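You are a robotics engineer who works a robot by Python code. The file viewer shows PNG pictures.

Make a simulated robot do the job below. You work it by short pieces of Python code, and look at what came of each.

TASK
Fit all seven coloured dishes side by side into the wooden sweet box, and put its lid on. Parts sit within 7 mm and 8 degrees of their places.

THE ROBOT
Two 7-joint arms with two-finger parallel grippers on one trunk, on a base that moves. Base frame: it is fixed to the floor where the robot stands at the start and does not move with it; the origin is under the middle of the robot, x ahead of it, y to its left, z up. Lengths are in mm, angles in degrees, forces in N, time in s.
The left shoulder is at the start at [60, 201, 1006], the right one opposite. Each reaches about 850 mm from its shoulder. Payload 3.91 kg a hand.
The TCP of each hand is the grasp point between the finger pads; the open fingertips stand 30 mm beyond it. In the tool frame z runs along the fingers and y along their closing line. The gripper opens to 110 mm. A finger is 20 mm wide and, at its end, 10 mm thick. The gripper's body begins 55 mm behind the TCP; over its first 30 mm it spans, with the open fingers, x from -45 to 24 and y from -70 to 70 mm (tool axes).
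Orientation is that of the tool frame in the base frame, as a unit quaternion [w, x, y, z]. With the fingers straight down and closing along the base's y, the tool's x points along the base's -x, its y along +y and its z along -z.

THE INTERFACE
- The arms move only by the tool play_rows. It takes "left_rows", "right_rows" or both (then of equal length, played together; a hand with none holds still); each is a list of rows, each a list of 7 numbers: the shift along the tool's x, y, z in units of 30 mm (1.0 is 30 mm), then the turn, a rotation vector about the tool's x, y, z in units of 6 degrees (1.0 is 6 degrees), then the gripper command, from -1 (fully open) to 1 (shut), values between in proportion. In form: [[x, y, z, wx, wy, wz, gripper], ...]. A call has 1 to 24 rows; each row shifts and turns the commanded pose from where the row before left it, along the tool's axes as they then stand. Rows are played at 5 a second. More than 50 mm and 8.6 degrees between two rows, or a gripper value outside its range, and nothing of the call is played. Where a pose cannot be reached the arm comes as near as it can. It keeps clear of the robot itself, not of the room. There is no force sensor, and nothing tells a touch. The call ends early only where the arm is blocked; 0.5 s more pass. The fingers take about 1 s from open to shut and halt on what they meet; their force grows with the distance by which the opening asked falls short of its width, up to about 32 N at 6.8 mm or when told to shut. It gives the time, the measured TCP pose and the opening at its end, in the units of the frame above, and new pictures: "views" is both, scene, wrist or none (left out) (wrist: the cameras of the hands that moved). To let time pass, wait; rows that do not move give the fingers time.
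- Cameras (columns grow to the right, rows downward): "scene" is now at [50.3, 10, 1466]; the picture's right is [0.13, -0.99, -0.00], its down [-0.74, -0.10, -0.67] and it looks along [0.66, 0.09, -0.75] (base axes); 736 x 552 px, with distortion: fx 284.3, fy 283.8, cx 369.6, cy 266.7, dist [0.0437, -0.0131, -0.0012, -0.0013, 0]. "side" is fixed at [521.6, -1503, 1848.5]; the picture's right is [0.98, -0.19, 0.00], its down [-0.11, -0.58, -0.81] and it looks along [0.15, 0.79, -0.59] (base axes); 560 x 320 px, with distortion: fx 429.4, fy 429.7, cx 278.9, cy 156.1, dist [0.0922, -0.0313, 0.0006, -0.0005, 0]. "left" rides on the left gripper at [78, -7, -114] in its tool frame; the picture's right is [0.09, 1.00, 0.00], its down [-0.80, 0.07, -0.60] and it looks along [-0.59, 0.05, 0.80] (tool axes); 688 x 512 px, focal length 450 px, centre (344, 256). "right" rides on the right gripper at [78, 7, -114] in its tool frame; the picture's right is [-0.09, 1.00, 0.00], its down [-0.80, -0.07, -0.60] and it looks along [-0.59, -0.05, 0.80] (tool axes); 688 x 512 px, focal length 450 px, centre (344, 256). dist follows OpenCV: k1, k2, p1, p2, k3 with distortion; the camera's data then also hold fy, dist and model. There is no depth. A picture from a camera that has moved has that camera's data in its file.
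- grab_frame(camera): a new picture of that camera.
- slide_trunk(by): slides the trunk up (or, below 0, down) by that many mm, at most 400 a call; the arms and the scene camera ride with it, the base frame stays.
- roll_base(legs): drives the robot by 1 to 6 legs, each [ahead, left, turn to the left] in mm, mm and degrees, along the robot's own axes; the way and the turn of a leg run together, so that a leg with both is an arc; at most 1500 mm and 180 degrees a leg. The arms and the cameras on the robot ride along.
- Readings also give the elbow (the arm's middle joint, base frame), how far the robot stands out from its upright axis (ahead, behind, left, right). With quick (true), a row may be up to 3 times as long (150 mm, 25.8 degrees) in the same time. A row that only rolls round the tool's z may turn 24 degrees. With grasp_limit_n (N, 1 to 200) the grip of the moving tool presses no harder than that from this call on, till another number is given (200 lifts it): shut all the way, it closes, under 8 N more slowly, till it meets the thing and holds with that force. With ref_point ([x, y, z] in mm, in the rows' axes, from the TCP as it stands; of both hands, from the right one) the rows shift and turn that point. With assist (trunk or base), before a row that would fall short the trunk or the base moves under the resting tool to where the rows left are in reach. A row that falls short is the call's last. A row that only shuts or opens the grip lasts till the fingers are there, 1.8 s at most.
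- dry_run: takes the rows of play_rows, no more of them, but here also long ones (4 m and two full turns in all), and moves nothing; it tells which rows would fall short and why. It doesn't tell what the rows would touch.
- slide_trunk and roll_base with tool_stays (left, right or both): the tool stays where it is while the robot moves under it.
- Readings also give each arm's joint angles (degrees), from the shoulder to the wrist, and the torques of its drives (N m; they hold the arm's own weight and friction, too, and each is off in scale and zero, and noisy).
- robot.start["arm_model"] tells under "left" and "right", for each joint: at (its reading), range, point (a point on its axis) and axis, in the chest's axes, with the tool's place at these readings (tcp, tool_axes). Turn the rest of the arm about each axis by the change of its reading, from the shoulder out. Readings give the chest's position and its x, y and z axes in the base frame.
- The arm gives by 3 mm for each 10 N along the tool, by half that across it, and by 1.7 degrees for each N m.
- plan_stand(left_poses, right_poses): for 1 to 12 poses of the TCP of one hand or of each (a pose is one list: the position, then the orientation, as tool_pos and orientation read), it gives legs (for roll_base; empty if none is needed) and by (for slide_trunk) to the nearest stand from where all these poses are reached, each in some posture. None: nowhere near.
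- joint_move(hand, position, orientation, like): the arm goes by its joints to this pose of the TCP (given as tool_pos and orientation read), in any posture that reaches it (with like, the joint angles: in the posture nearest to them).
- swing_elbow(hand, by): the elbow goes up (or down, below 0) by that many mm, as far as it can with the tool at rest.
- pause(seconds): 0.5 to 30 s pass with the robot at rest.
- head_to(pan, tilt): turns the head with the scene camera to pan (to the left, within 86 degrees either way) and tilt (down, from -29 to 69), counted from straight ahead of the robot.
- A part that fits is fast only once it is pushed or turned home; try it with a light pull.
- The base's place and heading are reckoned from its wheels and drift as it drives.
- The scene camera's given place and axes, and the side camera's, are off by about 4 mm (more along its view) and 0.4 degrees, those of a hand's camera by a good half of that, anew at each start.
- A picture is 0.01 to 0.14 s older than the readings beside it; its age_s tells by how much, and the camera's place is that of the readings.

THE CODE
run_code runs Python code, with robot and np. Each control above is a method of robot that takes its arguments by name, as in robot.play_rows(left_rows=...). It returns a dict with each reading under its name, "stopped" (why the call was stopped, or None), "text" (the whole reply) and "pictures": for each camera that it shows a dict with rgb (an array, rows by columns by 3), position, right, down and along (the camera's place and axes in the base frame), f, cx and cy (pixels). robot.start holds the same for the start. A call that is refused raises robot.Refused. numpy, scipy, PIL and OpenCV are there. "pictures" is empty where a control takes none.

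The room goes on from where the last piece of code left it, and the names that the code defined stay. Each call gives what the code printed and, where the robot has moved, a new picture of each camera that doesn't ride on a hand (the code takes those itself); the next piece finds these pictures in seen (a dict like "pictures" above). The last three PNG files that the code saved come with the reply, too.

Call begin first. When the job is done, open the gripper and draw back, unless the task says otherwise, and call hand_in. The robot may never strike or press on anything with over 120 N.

Request:
begin()

```text
The code runs in /workdir/runs/start0.
time: 0.0
left_tool_pos: [426.9, 241.2, 1043.0]
left_orientation: [-0.001, 0.0, 1.0, 0.0]
left_opening: 109.8
left_joint angles: [-7.0, 11.9, 0.2, 94.7, -20.5, 76.9, 12.5]
left_joint torques: [-2.23, -8.97, 2.46, -4.53, 0.0, 0.07, 0.0]
left_elbow: [127.5, 305.9, 1321.2]
right_tool_pos: [284.4, -374.3, 1054.6]
right_orientation: [-0.001, 0.0, 1.0, 0.001]
right_opening: 110.1
right_joint angles: [13.6, -12.9, -4.0, 108.5, -20.4, 78.8, -14.5]
right_joint torques: [-1.02, -3.97, 1.88, -5.7, 0.04, 0.04, 0.01]
right_elbow: [-13.1, -302.2, 1322.0]
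trunk travel left (down, up): [-450.0, 140.0]
robot x, y, heading: [-2.3, -0.0, 0.1]
stands out: [472.0, 287.0, 373.0, 445.0]
chest position: [1.4, -0.2, 1005.2]
chest axes: [[1.0, 0.0, -0.001], [0.0, 1.0, 0.0002], [0.001, -0.0002, 1.0]]
head pan, tilt: [7.4, 48.2]
at 0 s; pictures: scene, side
```

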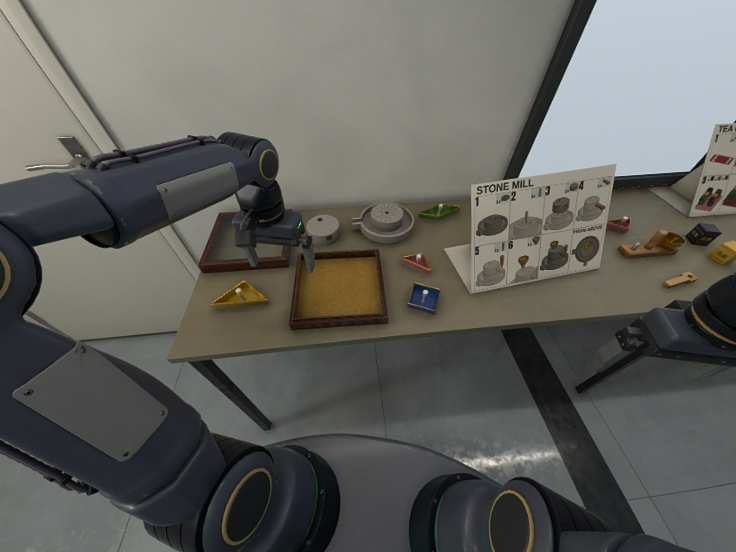

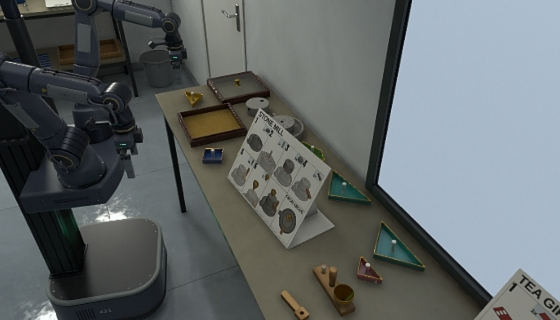

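```python
import cv2, json
from PIL import Image
print({k:v for k,v in robot.start.items() if k not in('pictures','text')})
P=robot.start['pictures']
for k,p in P.items():
    print(k,{a:b for a,b in p.items() if a!='rgb'})
def save(p,name,box=None,s=2):
    im=p['rgb'] if isinstance(p,dict) else p
    if box: im=im[box[1]:box[3],box[0]:box[2]]
    im=cv2.resize(np.ascontiguousarray(im),None,fx=s,fy=s,interpolation=cv2.INTER_CUBIC)
    Image.fromarray(im).save(name+'.png')
save(P['scene'],'a',(160,150,480,380),4)
save(P['scene'],'b',(430,110,736,340),4)
save(P['side'],'c',(140,50,560,320),3)
```

```text
{'stopped': None, 'time': 0.0, 'left_tool_pos': [426.9, 241.2, 1043.0], 'left_orientation': [-0.001, 0.0, 1.0, 0.0], 'left_opening': 109.8, 'left_joint angles': [-7.0, 11.9, 0.2, 94.7, -20.5, 76.9, 12.5], 'left_joint torques': [-2.23, -8.97, 2.46, -4.53, 0.0, 0.07, 0.0], 'left_elbow': [127.5, 305.9, 1321.2], 'right_tool_pos': [284.4, -374.3, 1054.6], 'right_orientation': [-0.001, 0.0, 1.0, 0.001], 'right_opening': 110.1, 'right_joint angles': [13.6, -12.9, -4.0, 108.5, -20.4, 78.8, -14.5], 'right_joint torques': [-1.02, -3.97, 1.88, -5.7, 0.04, 0.04, 0.01], 'right_elbow': [-13.1, -302.2, 1322.0], 'trunk travel left (down, up)': [-450.0, 140.0], 'robot x, y, heading': [-2.3, -0.0, 0.1], 'stands out': [472.0, 287.0, 373.0, 445.0], 'chest position': [1.4, -0.2, 1005.2], 'chest axes': [[1.0, 0.0, -0.001], [0.0, 1.0, 0.0002], [0.001, -0.0002, 1.0]], 'head pan, tilt': [7.4, 48.2], 'arm_model': {'left': {'at': [-6.99, 11.86, 0.21, 94.66, -20.49, 76.95, 12.48], 'range': [[-129.0, 129.0], [-84.0, 118.0], [-147.0, 147.0], [2.0, 152.0], [-164.0, 164.0], [-115.0, 115.0], [-172.0, 172.0]], 'point': [[59.1, 146.4, -150.9], [59.0, 201.6, 0.2], [79.6, 233.3, 94.3], [127.6, 307.1, 313.9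], [222.6, 286.1, 291.5], [424.4, 241.4, 243.8], [424.5, 241.4, 173.8]], 'axis': [[-0.001, 0.3431, 0.9393], [0.122, 0.9323, -0.3404], [-0.2031, -0.3123, -0.9281], [0.1256, 0.9316, -0.341], [-0.9514, 0.2106, 0.2248], [0.2161, 0.9764, 0.0002], [-0.0011, 0.0001, 1.0]], 'slides': [False, False, False, False, False, False, False], 'tcp': [424.7, 241.4, 38.8], 'tool_axes': [[-1.0, 0.0, -0.0011], [0.0, 1.0, 0.0], [0.0011, -0.0001, -1.0]]}, 'right': {'at': [13.61, -12.9, -3.95, 108.5, -20.37, 78.8, -14.5], 'range': [[-129.0, 129.0], [-84.0, 118.0], [-147.0, 147.0], [2.0, 152.0], [-164.0, 164.0], [-115.0, 115.0], [-172.0, 172.0]], 'point': [[59.1, -146.1, -150.9], [59.0, -201.2, 0.3], [36.9, -230.1, 95.0], [-14.7, -297.4, 315.9], [80.1, -322.0, 296.6], [281.7, -374.1, 255.6], [281.8, -374.1, 185.6]], 'axis': [[0.001, 0.3427, -0.9394], [0.235, 0.913, 0.3333], [-0.218, -0.2847, 0.9335], [0.2998, 0.8907, 0.3417], [0.95, -0.2456, -0.1931], [0.2504, 0.9682, 0.0001], [0.0011, -0.0002, -1.0]], 'slides': [False, False, False, False, False, False, False], 'tcp': [281.9, -374.1, 50.6], 'tool_axes': [[-1.0, 0.0, -0.0011], [0.0, 1.0, -0.0002], [0.0011, -0.0002, -1.0]]}}}
scene {'position': array([  50.3,   10. , 1466. ]), 'right': array([ 1.288e-01, -9.917e-01, -3.000e-04]), 'down': array([-0.7396, -0.0958, -0.6662]), 'along': array([ 0.6606,  0.086 , -0.7458]), 'f': 284.3, 'cx': 369.6, 'cy': 266.7, 'fy': 283.8, 'dist': array([ 0.0437, -0.0131, -0.0012, -0.0013,  0.    ]), 'model': 'radial', 'age_s': 0.038}
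right {'position': array([ 207.4, -367.2, 1169.5]), 'right': array([8.750e-02, 9.961e-01, 4.000e-04]), 'down': array([ 0.8014, -0.0706,  0.5938]), 'along': array([ 0.5915, -0.0516, -0.8046]), 'f': 449.8, 'cx': 344.0, 'cy': 256.0, 'age_s': 0.034}
left {'position': array([ 349.3,  234.4, 1157.1]), 'right': array([-8.770e-02,  9.961e-01, -3.000e-04]), 'down': array([0.8008, 0.0707, 0.5947]), 'along': array([ 0.5924,  0.0519, -0.804 ]), 'f': 449.8, 'cx': 344.0, 'cy': 256.0, 'age_s': 0.036}
side {'position': array([  521.6, -1503. ,  1848.5]), 'right': array([ 0.9815, -0.1916,  0.    ]), 'down': array([-0.1132, -0.5801, -0.8067]), 'along': array([ 0.1546,  0.7917, -0.591 ]), 'f': 429.4, 'cx': 278.9, 'cy': 156.1, 'fy': 429.7, 'dist': array([ 0.0922, -0.0313,  0.0006, -0.0005,  0.    ]), 'model': 'radial', 'age_s': 0.048}
at 0 s; pictures: a.png, b.png, c.png
```

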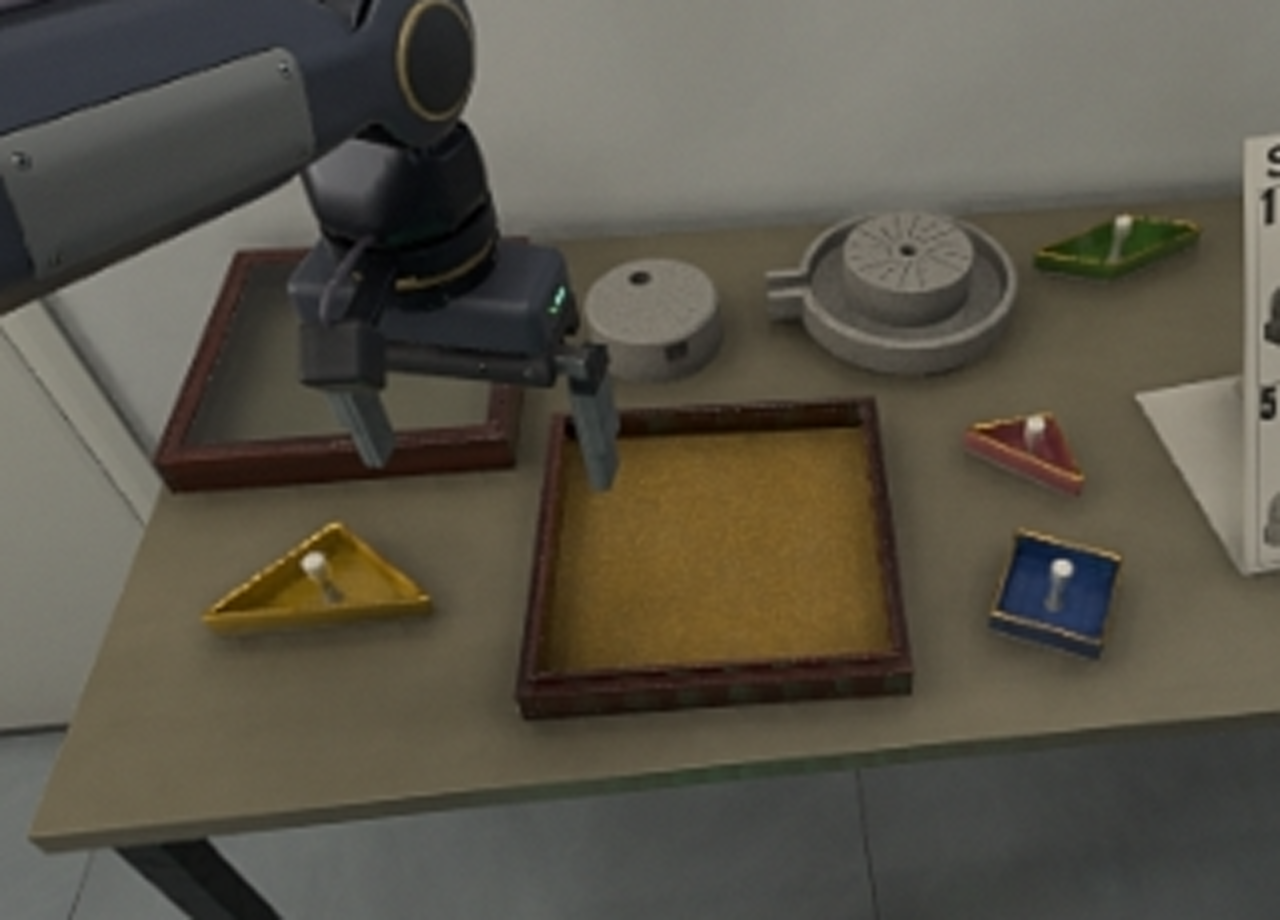

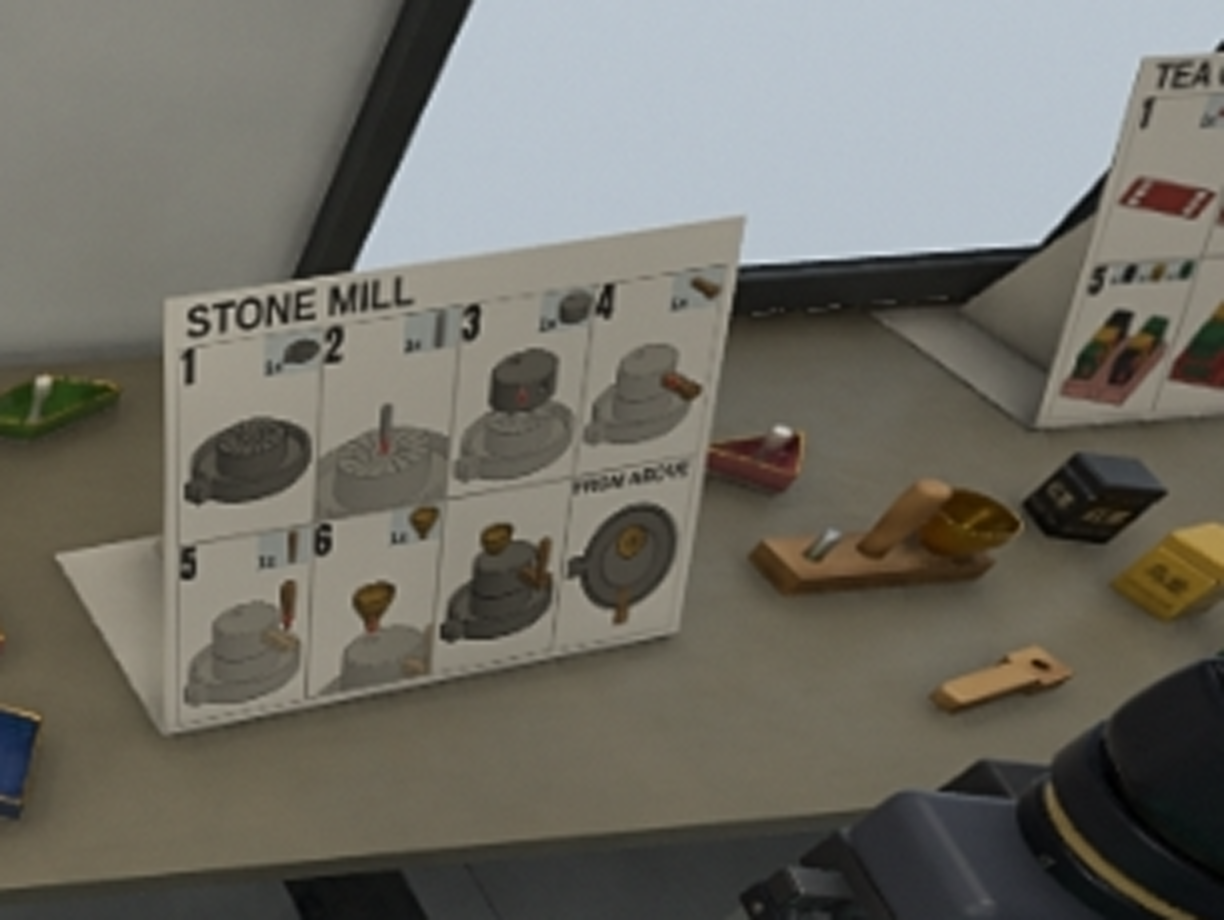

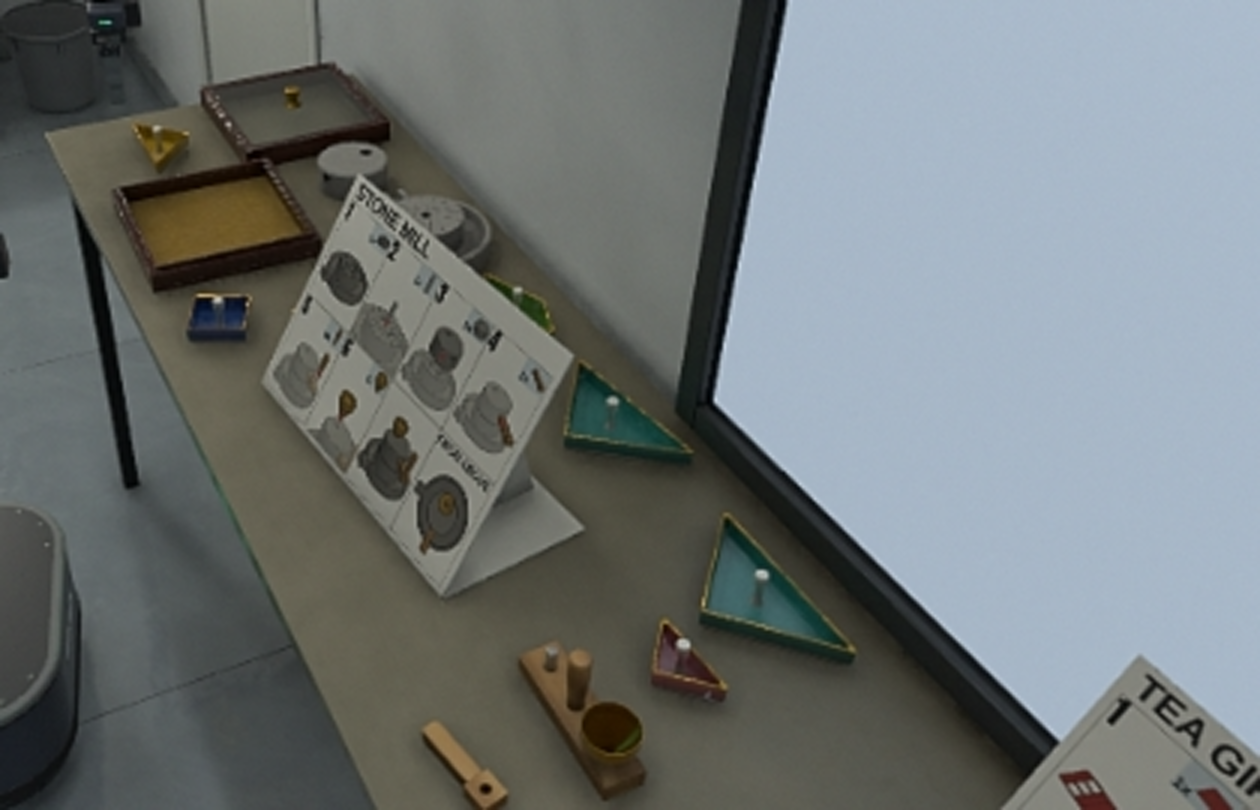

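```python
from scipy.spatial.transform import Rotation as Rot
np.set_printoptions(precision=1,suppress=True,linewidth=160)
def ray(p,u,v):
    fy=p.get('fy',p['f'])
    K=np.array([[p['f'],0,p['cx']],[0,fy,p['cy']],[0,0,1.]])
    d=p.get('dist',None)
    if d is None: x,y=(u-p['cx'])/p['f'],(v-p['cy'])/fy
    else: x,y=cv2.undistortPoints(np.array([[[u,v]]],float),K,np.array(d,float))[0,0]
    r=x*np.array(p['right'])+y*np.array(p['down'])+np.array(p['along'])
    return np.array(p['position'],float),r/np.linalg.norm(r)
def onz(p,u,v,z):
    o,r=ray(p,u,v); return o+r*(z-o[2])/r[2]
def proj(p,X):
    X=np.atleast_2d(np.array(X,float))-np.array(p['position'])
    c=np.stack([X@np.array(p['right']),X@np.array(p['down']),X@np.array(p['along'])],1)
    x,y=c[:,0]/c[:,2],c[:,1]/c[:,2]
    d=p.get('dist',None)
    if d is not None:
        r2=x*x+y*y; k=1+d[0]*r2+d[1]*r2**2+d[4]*r2**3
        x,y=x*k+2*d[2]*x*y+d[3]*(r2+2*x*x), y*k+d[2]*(r2+2*y*y)+2*d[3]*x*y
    return np.stack([x*p['f']+p['cx'],y*p.get('fy',p['f'])+p['cy']],1)
def tri(obs):
    A=np.zeros((3,3));b=np.zeros(3)
    for p,u,v in obs:
        o,r=ray(p,u,v);M=np.eye(3)-np.outer(r,r);A+=M;b+=M@o
    X=np.linalg.solve(A,b)
    return X,[np.round(proj(p,X)[0]-[u,v],1) for p,u,v in obs]
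S,D=P['scene'],P['side']
def sa(u,v):return (S,160+(u+.5)/4-.5,150+(v+.5)/4-.5)
def sb(u,v):return (S,430+(u+.5)/4-.5,110+(v+.5)/4-.5)
def sc(u,v):return (D,140+(u+.5)/3-.5,50+(v+.5)/3-.5)
print('table corner',tri([sa(30,838),sc(47,133)]))
print('blue knob',tri([sa(1061,568),sc(218,299)]))
print('yellow knob',tri([sa(314,561),sc(157,128)]))
print('green knob',tri([sa(1124,220),sc(518,291)]))
print('red2 knob',tri([sb(783,434),sc(683,645)]))
print('sign TL',tri([sb(163,299),sc(360,176)]))
print('sign TR',tri([sb(745,217),sc(573,355)]))
print('sign BL',tri([sb(168,735),sc(263,381)]))
print('sign BR',tri([sb(678,634),sc(443,597)]))
save(P['left'],'a',None,2);save(P['right'],'b',None,1)
```

```text
table corner (array([281.9, 522.2, 810.5]), [array([-0.2, -1.1]), array([-0.4,  0.4])])
blue knob (array([527.1, -76.8, 852.8]), [array([-0.3, -1.1]), array([-0.5,  0.6])])
yellow knob (array([465.2, 417. , 857.2]), [array([-0.3, -0.8]), array([-0.3,  0.4])])
green knob (array([ 926. , -132.7,  851.7]), [array([-0.1, -0.5]), array([-0.2,  0.4])])
red2 knob (array([ 929.3, -740.2,  848. ]), [array([-0.4, -1.3]), array([-0.9,  1.2])])
sign TL (array([ 712.5, -159. , 1067.8]), [array([-0.1, -0.5]), array([-0.2,  0.3])])
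sign TR (array([ 860.3, -551.5, 1068.4]), [array([-0.3, -1.7]), array([-0.8,  1.3])])
sign BL (array([ 570. , -213.2,  813.3]), [array([-0.5, -1.5]), array([-0.8,  0.8])])
sign BR (array([ 720.9, -603.8,  809. ]), [array([-0.7, -1.5]), array([-1. ,  1.1])])
at 0 s; pictures: a.png, b.png
```

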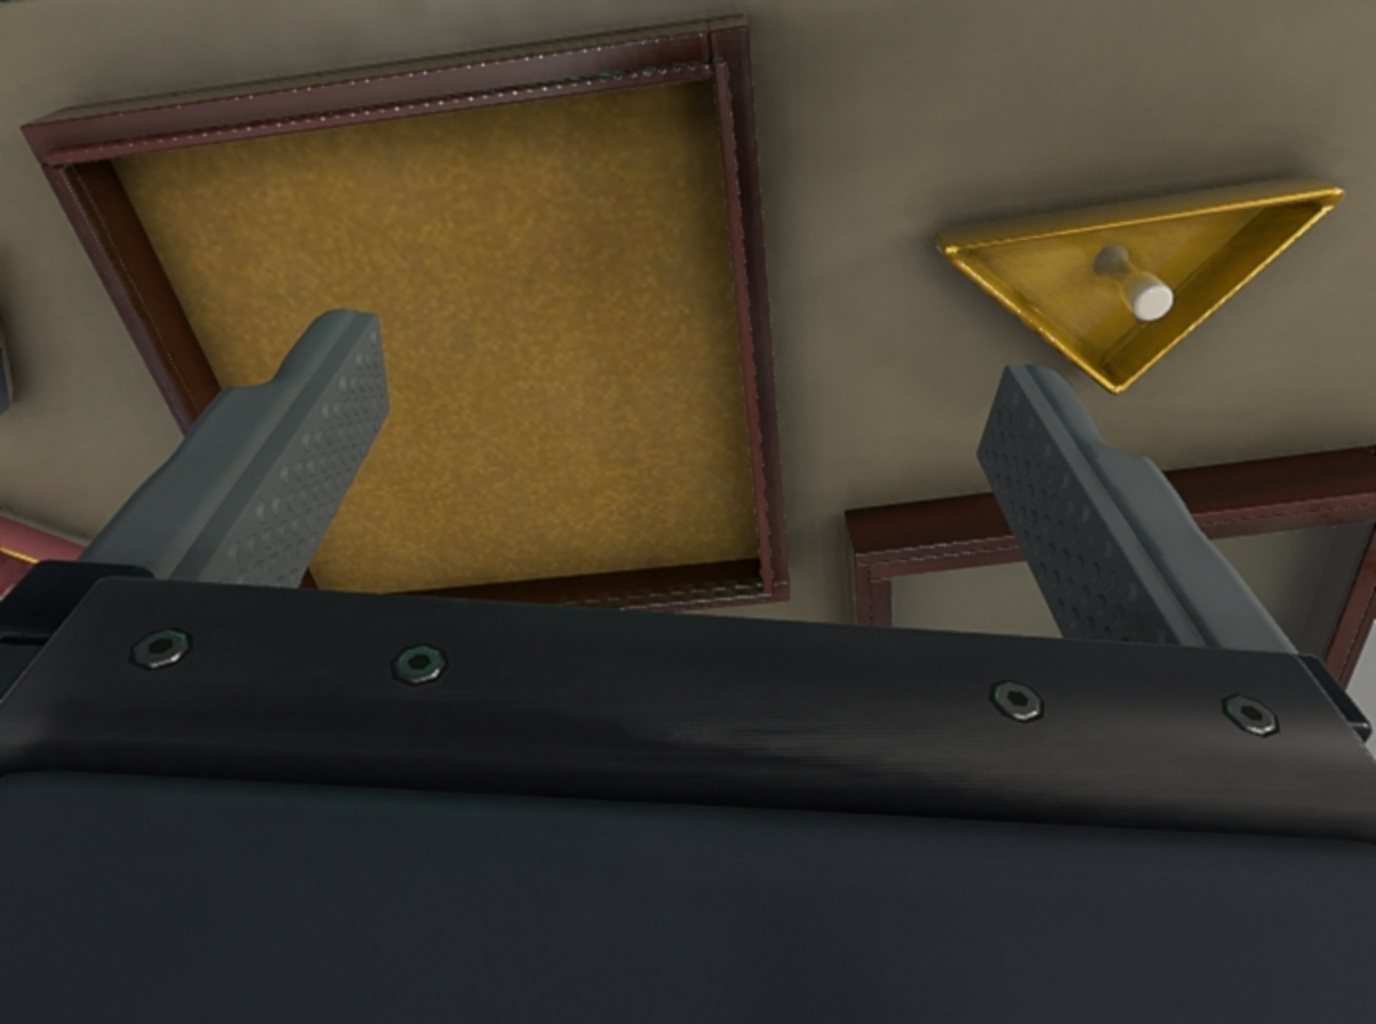

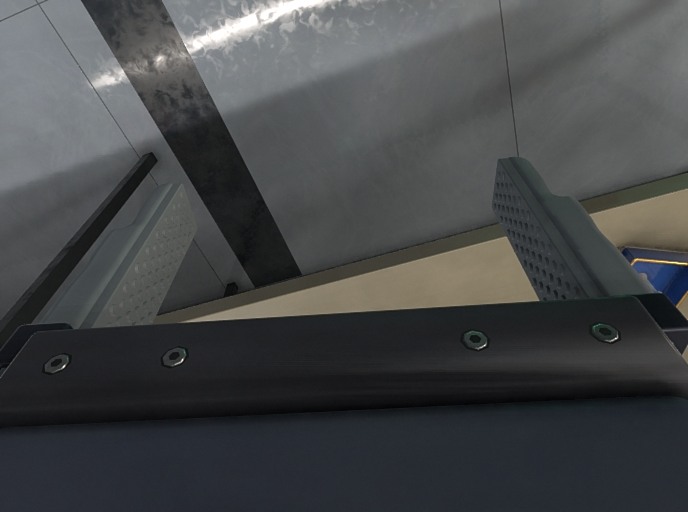

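```python
def ortho(p,z,xr,yr,s=1.0,grid=50):
    # image: up=+x, left=+y
    xs=np.arange(xr[1],xr[0],-1/s); ys=np.arange(yr[1],yr[0],-1/s)
    X,Y=np.meshgrid(xs,ys,indexing='ij')
    pts=np.stack([X.ravel(),Y.ravel(),np.full(X.size,z)],1)
    uv=proj(p,pts).reshape(X.shape+(2,)).astype(np.float32)
    im=cv2.remap(np.ascontiguousarray(p['rgb']),uv[...,0],uv[...,1],cv2.INTER_CUBIC)
    if grid:
        for x in range(int(np.ceil(xr[0]/grid))*grid,int(xr[1]),grid):
            r=int(round((xr[1]-x)*s)); cv2.line(im,(0,r),(10,r),(255,255,0),1); cv2.putText(im,str(x),(12,r+4),0,0.4,(255,255,0),1)
            for y in range(int(np.ceil(yr[0]/grid))*grid,int(yr[1]),grid):
                c=int(round((yr[1]-y)*s)); cv2.circle(im,(c,r),1,(255,255,0),-1)
        for y in range(int(np.ceil(yr[0]/grid))*grid,int(yr[1]),grid):
            c=int(round((yr[1]-y)*s)); cv2.putText(im,str(y),(c-12,12),0,0.35,(255,255,0),1)
    return im
save(ortho(S,812,(200,1250),(-1000,650),0.85,100),'a',None,1)
save(ortho(D,812,(200,1250),(-1000,650),0.85,100),'b',None,1)
```

```text
at 0 s; pictures: a.png, b.png
```

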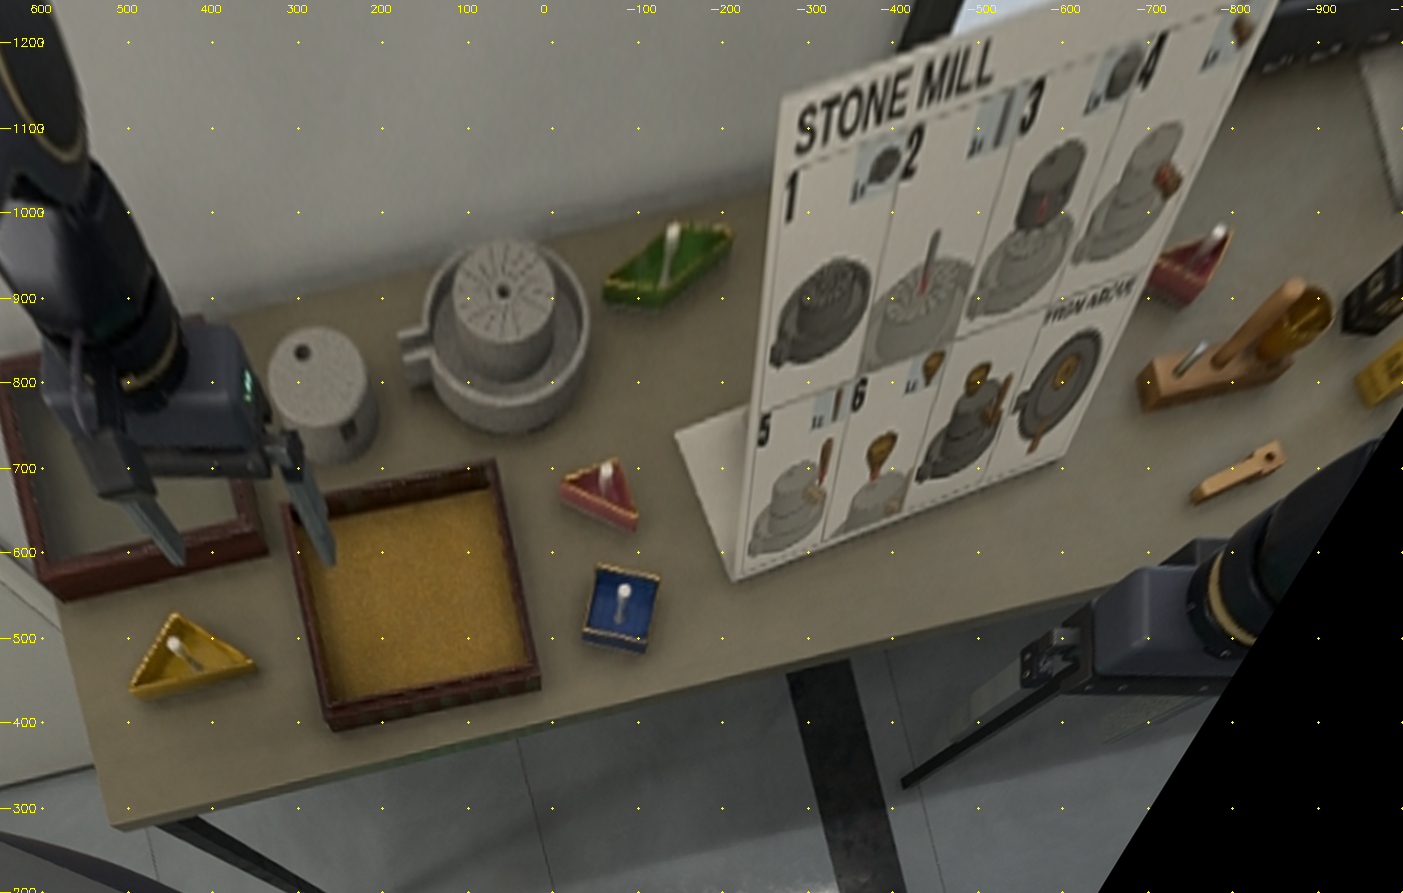

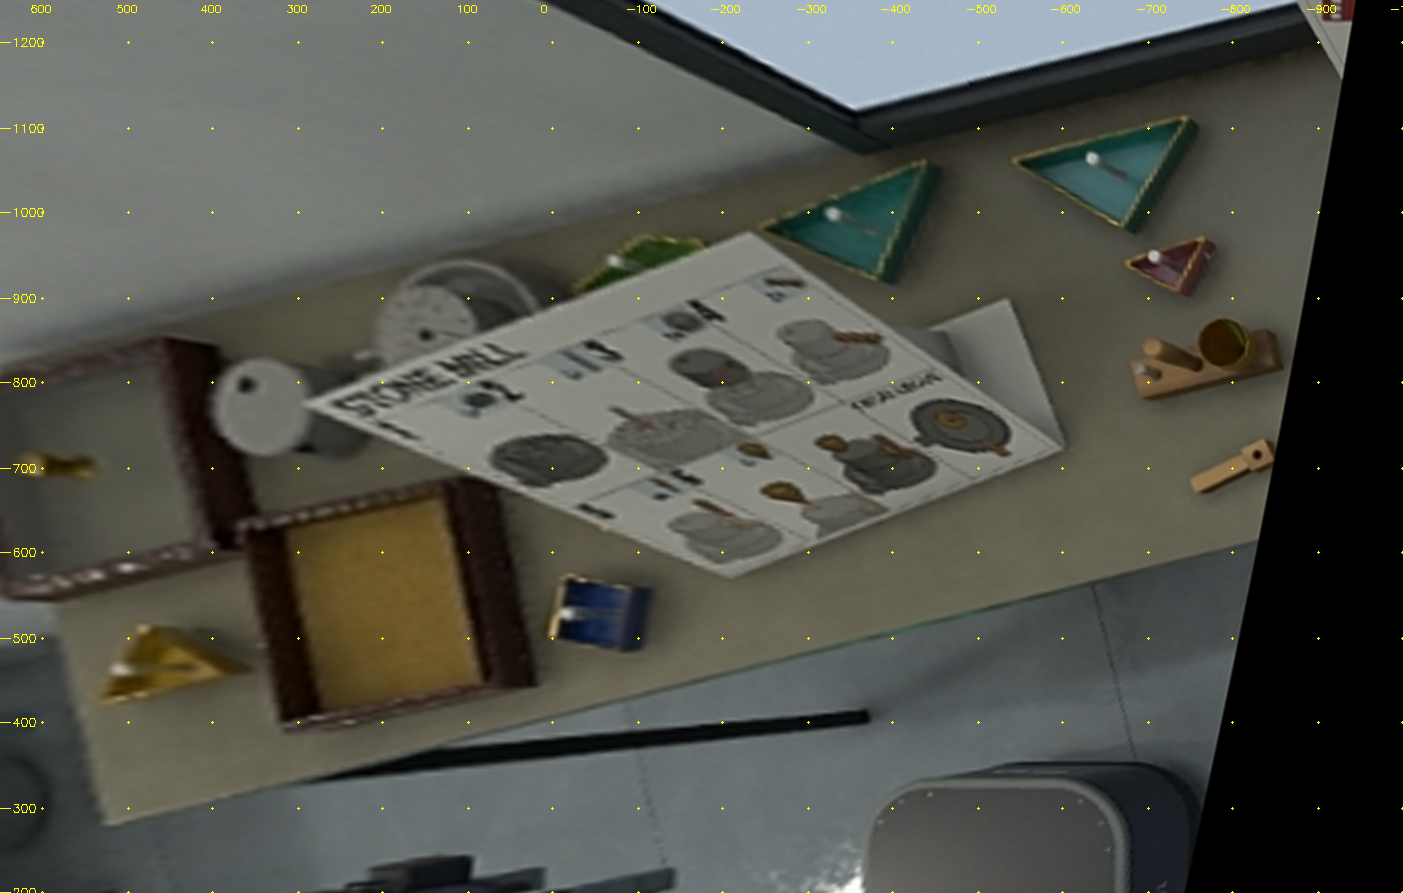

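```python
ST={'r':robot.start}
GR={'left':-1.0,'right':-1.0}
def q2R(q): return Rot.from_quat([q[1],q[2],q[3],q[0]]).as_matrix()
def R2q(R):
    q=Rot.from_matrix(R).as_quat(); return [float(q[3]),float(q[0]),float(q[1]),float(q[2])]
def pose(h,r=None):
    r=r or ST['r']; return np.array(r[h+'_tool_pos'],float),q2R(r[h+'_orientation'])
R0=np.diag([-1.,1,-1])
def Rz(a): return Rot.from_euler('z',a,degrees=True).as_matrix()
def down(yaw,tilt=0): # tilt>0: fingers point forward (away from camera side)
    return Rz(yaw)@Rot.from_euler('y',-tilt,degrees=True).as_matrix()@R0
def yawof(R): return np.degrees(np.arctan2(-R[0,1],R[1,1]))
def g_of(mm): return float(np.clip(1-2*mm/110.,-1,1))
def mkrows(p0,Ra,p1,Rb,g,step=30,astep=6,ease=True):
    rv=Rot.from_matrix(Ra.T@Rb).as_rotvec(); ang=np.degrees(np.linalg.norm(rv)); d=np.array(p1,float)-p0
    n=max(1,int(np.ceil(max(np.linalg.norm(d)/step,ang/astep))))
    w=np.ones(n)
    if ease and n>=2: w=np.concatenate([[0.35,0.65],np.ones(n-2),[0.65,0.35]])
    w=w/w.sum(); rows=[];R=Ra.copy()
    for k in w:
        rows.append([float(a) for a in list(R.T@(d*k)/30)+list(np.degrees(rv*k)/6)+[g]])
        R=R@Rot.from_rotvec(rv*k).as_matrix()
    return rows
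def upd(r):
    if 'left_tool_pos' in r and 'right_tool_pos' in r: ST['r']=r
    else:
        m=dict(ST['r']); m.update(r); ST['r']=m
    return r
def play(h,rows,**kw):
    for i in range(0,len(rows),24):
        r=upd(robot.play_rows(**{h+'_rows':rows[i:i+24]},**kw))
        if r['stopped']:
            print('STOPPED',r['stopped']); raise RuntimeError('stopped '+str(r['stopped']))
    return r
def show(h):
    p,R=pose(h); r=ST['r']
    print(h,p,'yaw %.1f'%yawof(R),'z',np.round(R[:,2],3).tolist(),'open',r[h+'_opening'],'q',r[h+'_joint angles'],'elb',r[h+'_elbow'])
def move(h,p=None,R=None,g=None,step=30,astep=6,v=True,**kw):
    p0,Ra=pose(h)
    if p is None:p=p0
    if R is None:R=Ra
    if g is not None: GR[h]=g
    r=play(h,mkrows(p0,Ra,p,R,GR[h],step,astep),**kw)
    if v: show(h)
    return r
def dry(h,way):
    p0,Ra=pose(h);rows=[]
    for p,R in way:
        rows+=mkrows(p0,Ra,np.array(p,float),R,GR[h],150,30,False);p0,Ra=np.array(p,float),R
    r=robot.dry_run(**{h+'_rows':rows}); print(len(rows),r['text']); return r
PIC={}
def snap(cam,name=None):
    r=robot.grab_frame(camera=cam); p=r['pictures'][cam]
    if cam in('left','right'): p['tp'],p['tR']=pose(cam)
    if name: PIC[name]=p
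    return p
def flip(p): return np.ascontiguousarray(p['rgb'][::-1,::-1])
dry('left',[([520,165,1060],down(14,-20))])
r=move('left',[520,165,1060],down(14,-20))
print(r['text'])
p=snap('left','box1'); save(p,'a',None,2)
```

```text
1 every row is in reach
left [ 518.4  166.2 1062.4] yaw 14.0 z [-0.334, -0.079, -0.939] open 109.8 q [-11.2, 41.6, -0.1, 52.9, -10.7, 107.5, 27.4] elb [280.1, 246.7, 1259.8]
time: 2.5
left_tool_pos: [518.4, 166.2, 1062.4]
left_orientation: [-0.173, -0.12, 0.977, -0.019]
left_opening: 109.8
left_joint angles: [-11.2, 41.6, -0.1, 52.9, -10.7, 107.5, 27.4]
left_joint torques: [-4.19, -16.01, 2.06, -4.25, 0.19, 0.47, -0.01]
left_elbow: [280.1, 246.7, 1259.8]
right_tool_pos: [284.4, -374.3, 1054.4]
right_orientation: [-0.001, 0.0, 1.0, 0.001]
right_opening: 110.1
right_joint angles: [13.6, -13.0, -3.9, 108.6, -20.4, 78.8, -14.5]
right_joint torques: [-1.06, -4.04, 1.97, -5.71, 0.01, 0.02, -0.02]
right_elbow: [-15.7, -297.9, 1322.1]
left joints allow a turn about the tool's z of: [210.0, -160.0]
trunk travel left (down, up): [-450.0, 140.0]
robot x, y, heading: [-2.3, -0.0, 0.1]
stands out: [641.0, 287.0, 314.0, 445.0]
chest position: [1.9, -0.4, 1005.2]
chest axes: [[1.0, 0.0, -0.0015], [0.0, 1.0, 0.0004], [0.0015, -0.0004, 1.0]]
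head pan, tilt: [7.4, 48.2]
at 3 s; pictures: scene, side, a.png
```

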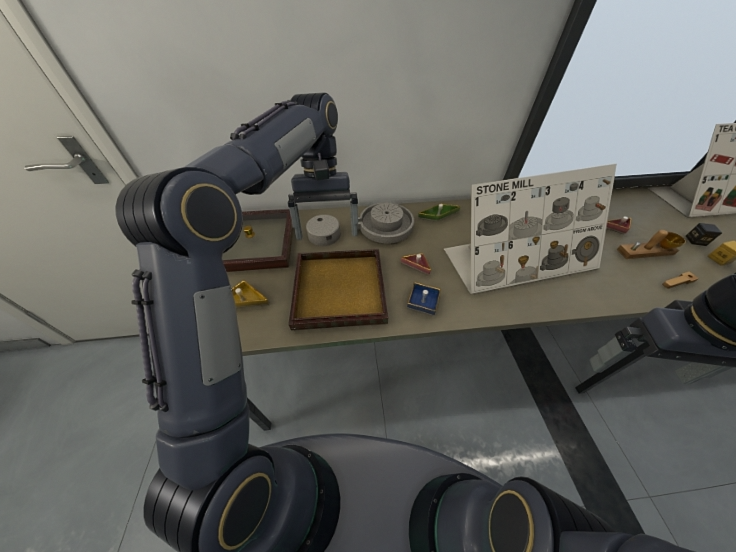

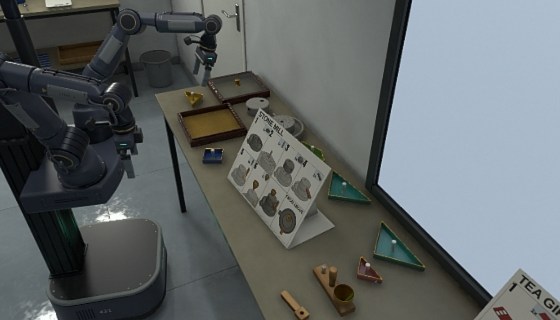

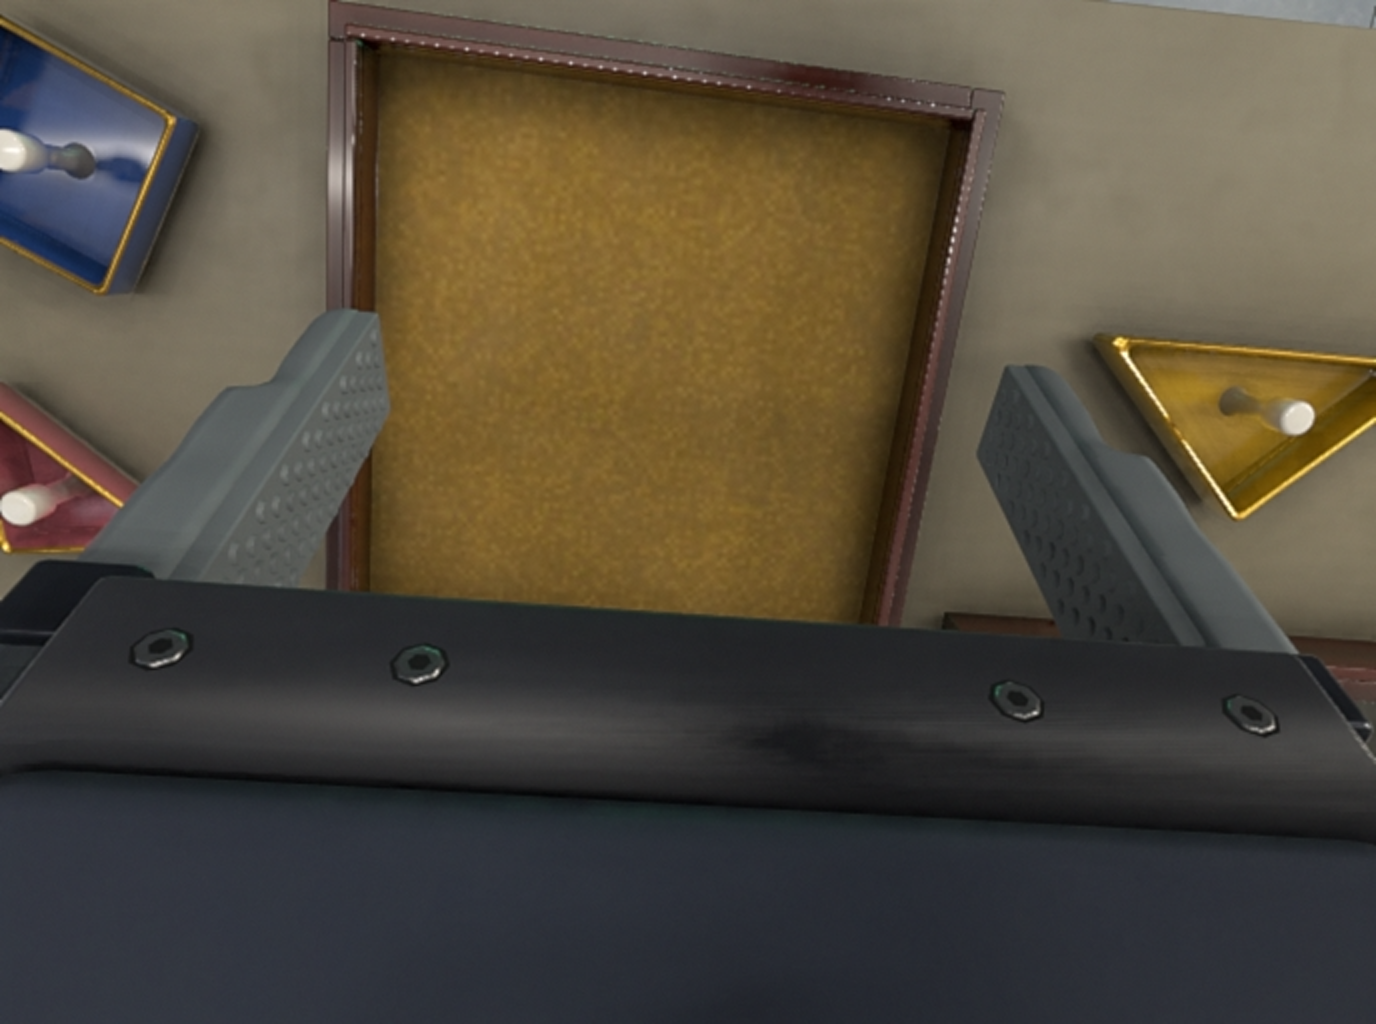

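```python
save(seen['side'],'c',(0,0,240,320),4)
views=[('v1',[530,165,1120],14,-22),('v2',[500,40,1000],14,-15),('v3',[470,330,1000],14,-15),('v4',[500,230,1020],75,-10),('v5',[540,100,1020],-45,-10),('v6',[480,160,1000],14,0)]
for n,pp,y,t in views:
    move('left',pp,down(y,t)); snap('left',n)
def mosaic(ps,name,cols=2,s=1,crop=330):
    ims=[(p['rgb'] if isinstance(p,dict) else p)[:crop] for p in ps]
    while len(ims)%cols: ims.append(np.zeros_like(ims[0]))
    save(np.vstack([np.hstack(ims[i:i+cols]) for i in range(0,len(ims),cols)]),name,None,s)
mosaic([PIC[v[0]] for v in views],'a')
```

```text
left [ 525.6  165.7 1094.8] yaw 14.0 z [-0.346, -0.088, -0.934] open 109.8 q [-17.2, 44.6, -13.8, 42.9, -2.4, 115.1, 22.4] elb [284.3, 216.8, 1255.0]
left [498.8  40.6 997.8] yaw 13.9 z [-0.254, -0.063, -0.965] open 109.8 q [-29.1, 45.4, -11.9, 66.2, -1.6, 88.5, 36.1] elb [266.0, 174.0, 1269.1]
left [ 469.5  331.  1001.5] yaw 14.0 z [-0.246, -0.064, -0.967] open 109.8 q [-5.2, 29.1, -21.3, 74.5, -8.7, 88.2, 3.0] elb [223.5, 289.0, 1289.5]
left [ 499.   227.3 1020.8] yaw 75.1 z [-0.039, -0.168, -0.985] open 109.8 q [-21.6, 27.9, -29.2, 79.4, 2.7, 77.2, 70.0] elb [209.7, 249.2, 1307.8]
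left [ 542.   101.2 1018.8] yaw -45.0 z [-0.132, 0.128, -0.983] open 109.8 q [-22.8, 45.4, -4.2, 59.4, -19.9, 92.3, -22.0] elb [281.2, 195.5, 1260.2]
left [480.5 159.4 998.3] yaw 13.9 z [0.004, -0.002, -1.0] open 109.8 q [-26.0, 26.7, -16.3, 89.0, -13.1, 69.3, 30.2] elb [196.6, 242.4, 1313.4]
at 21 s; pictures: scene, side, c.png, a.png
```

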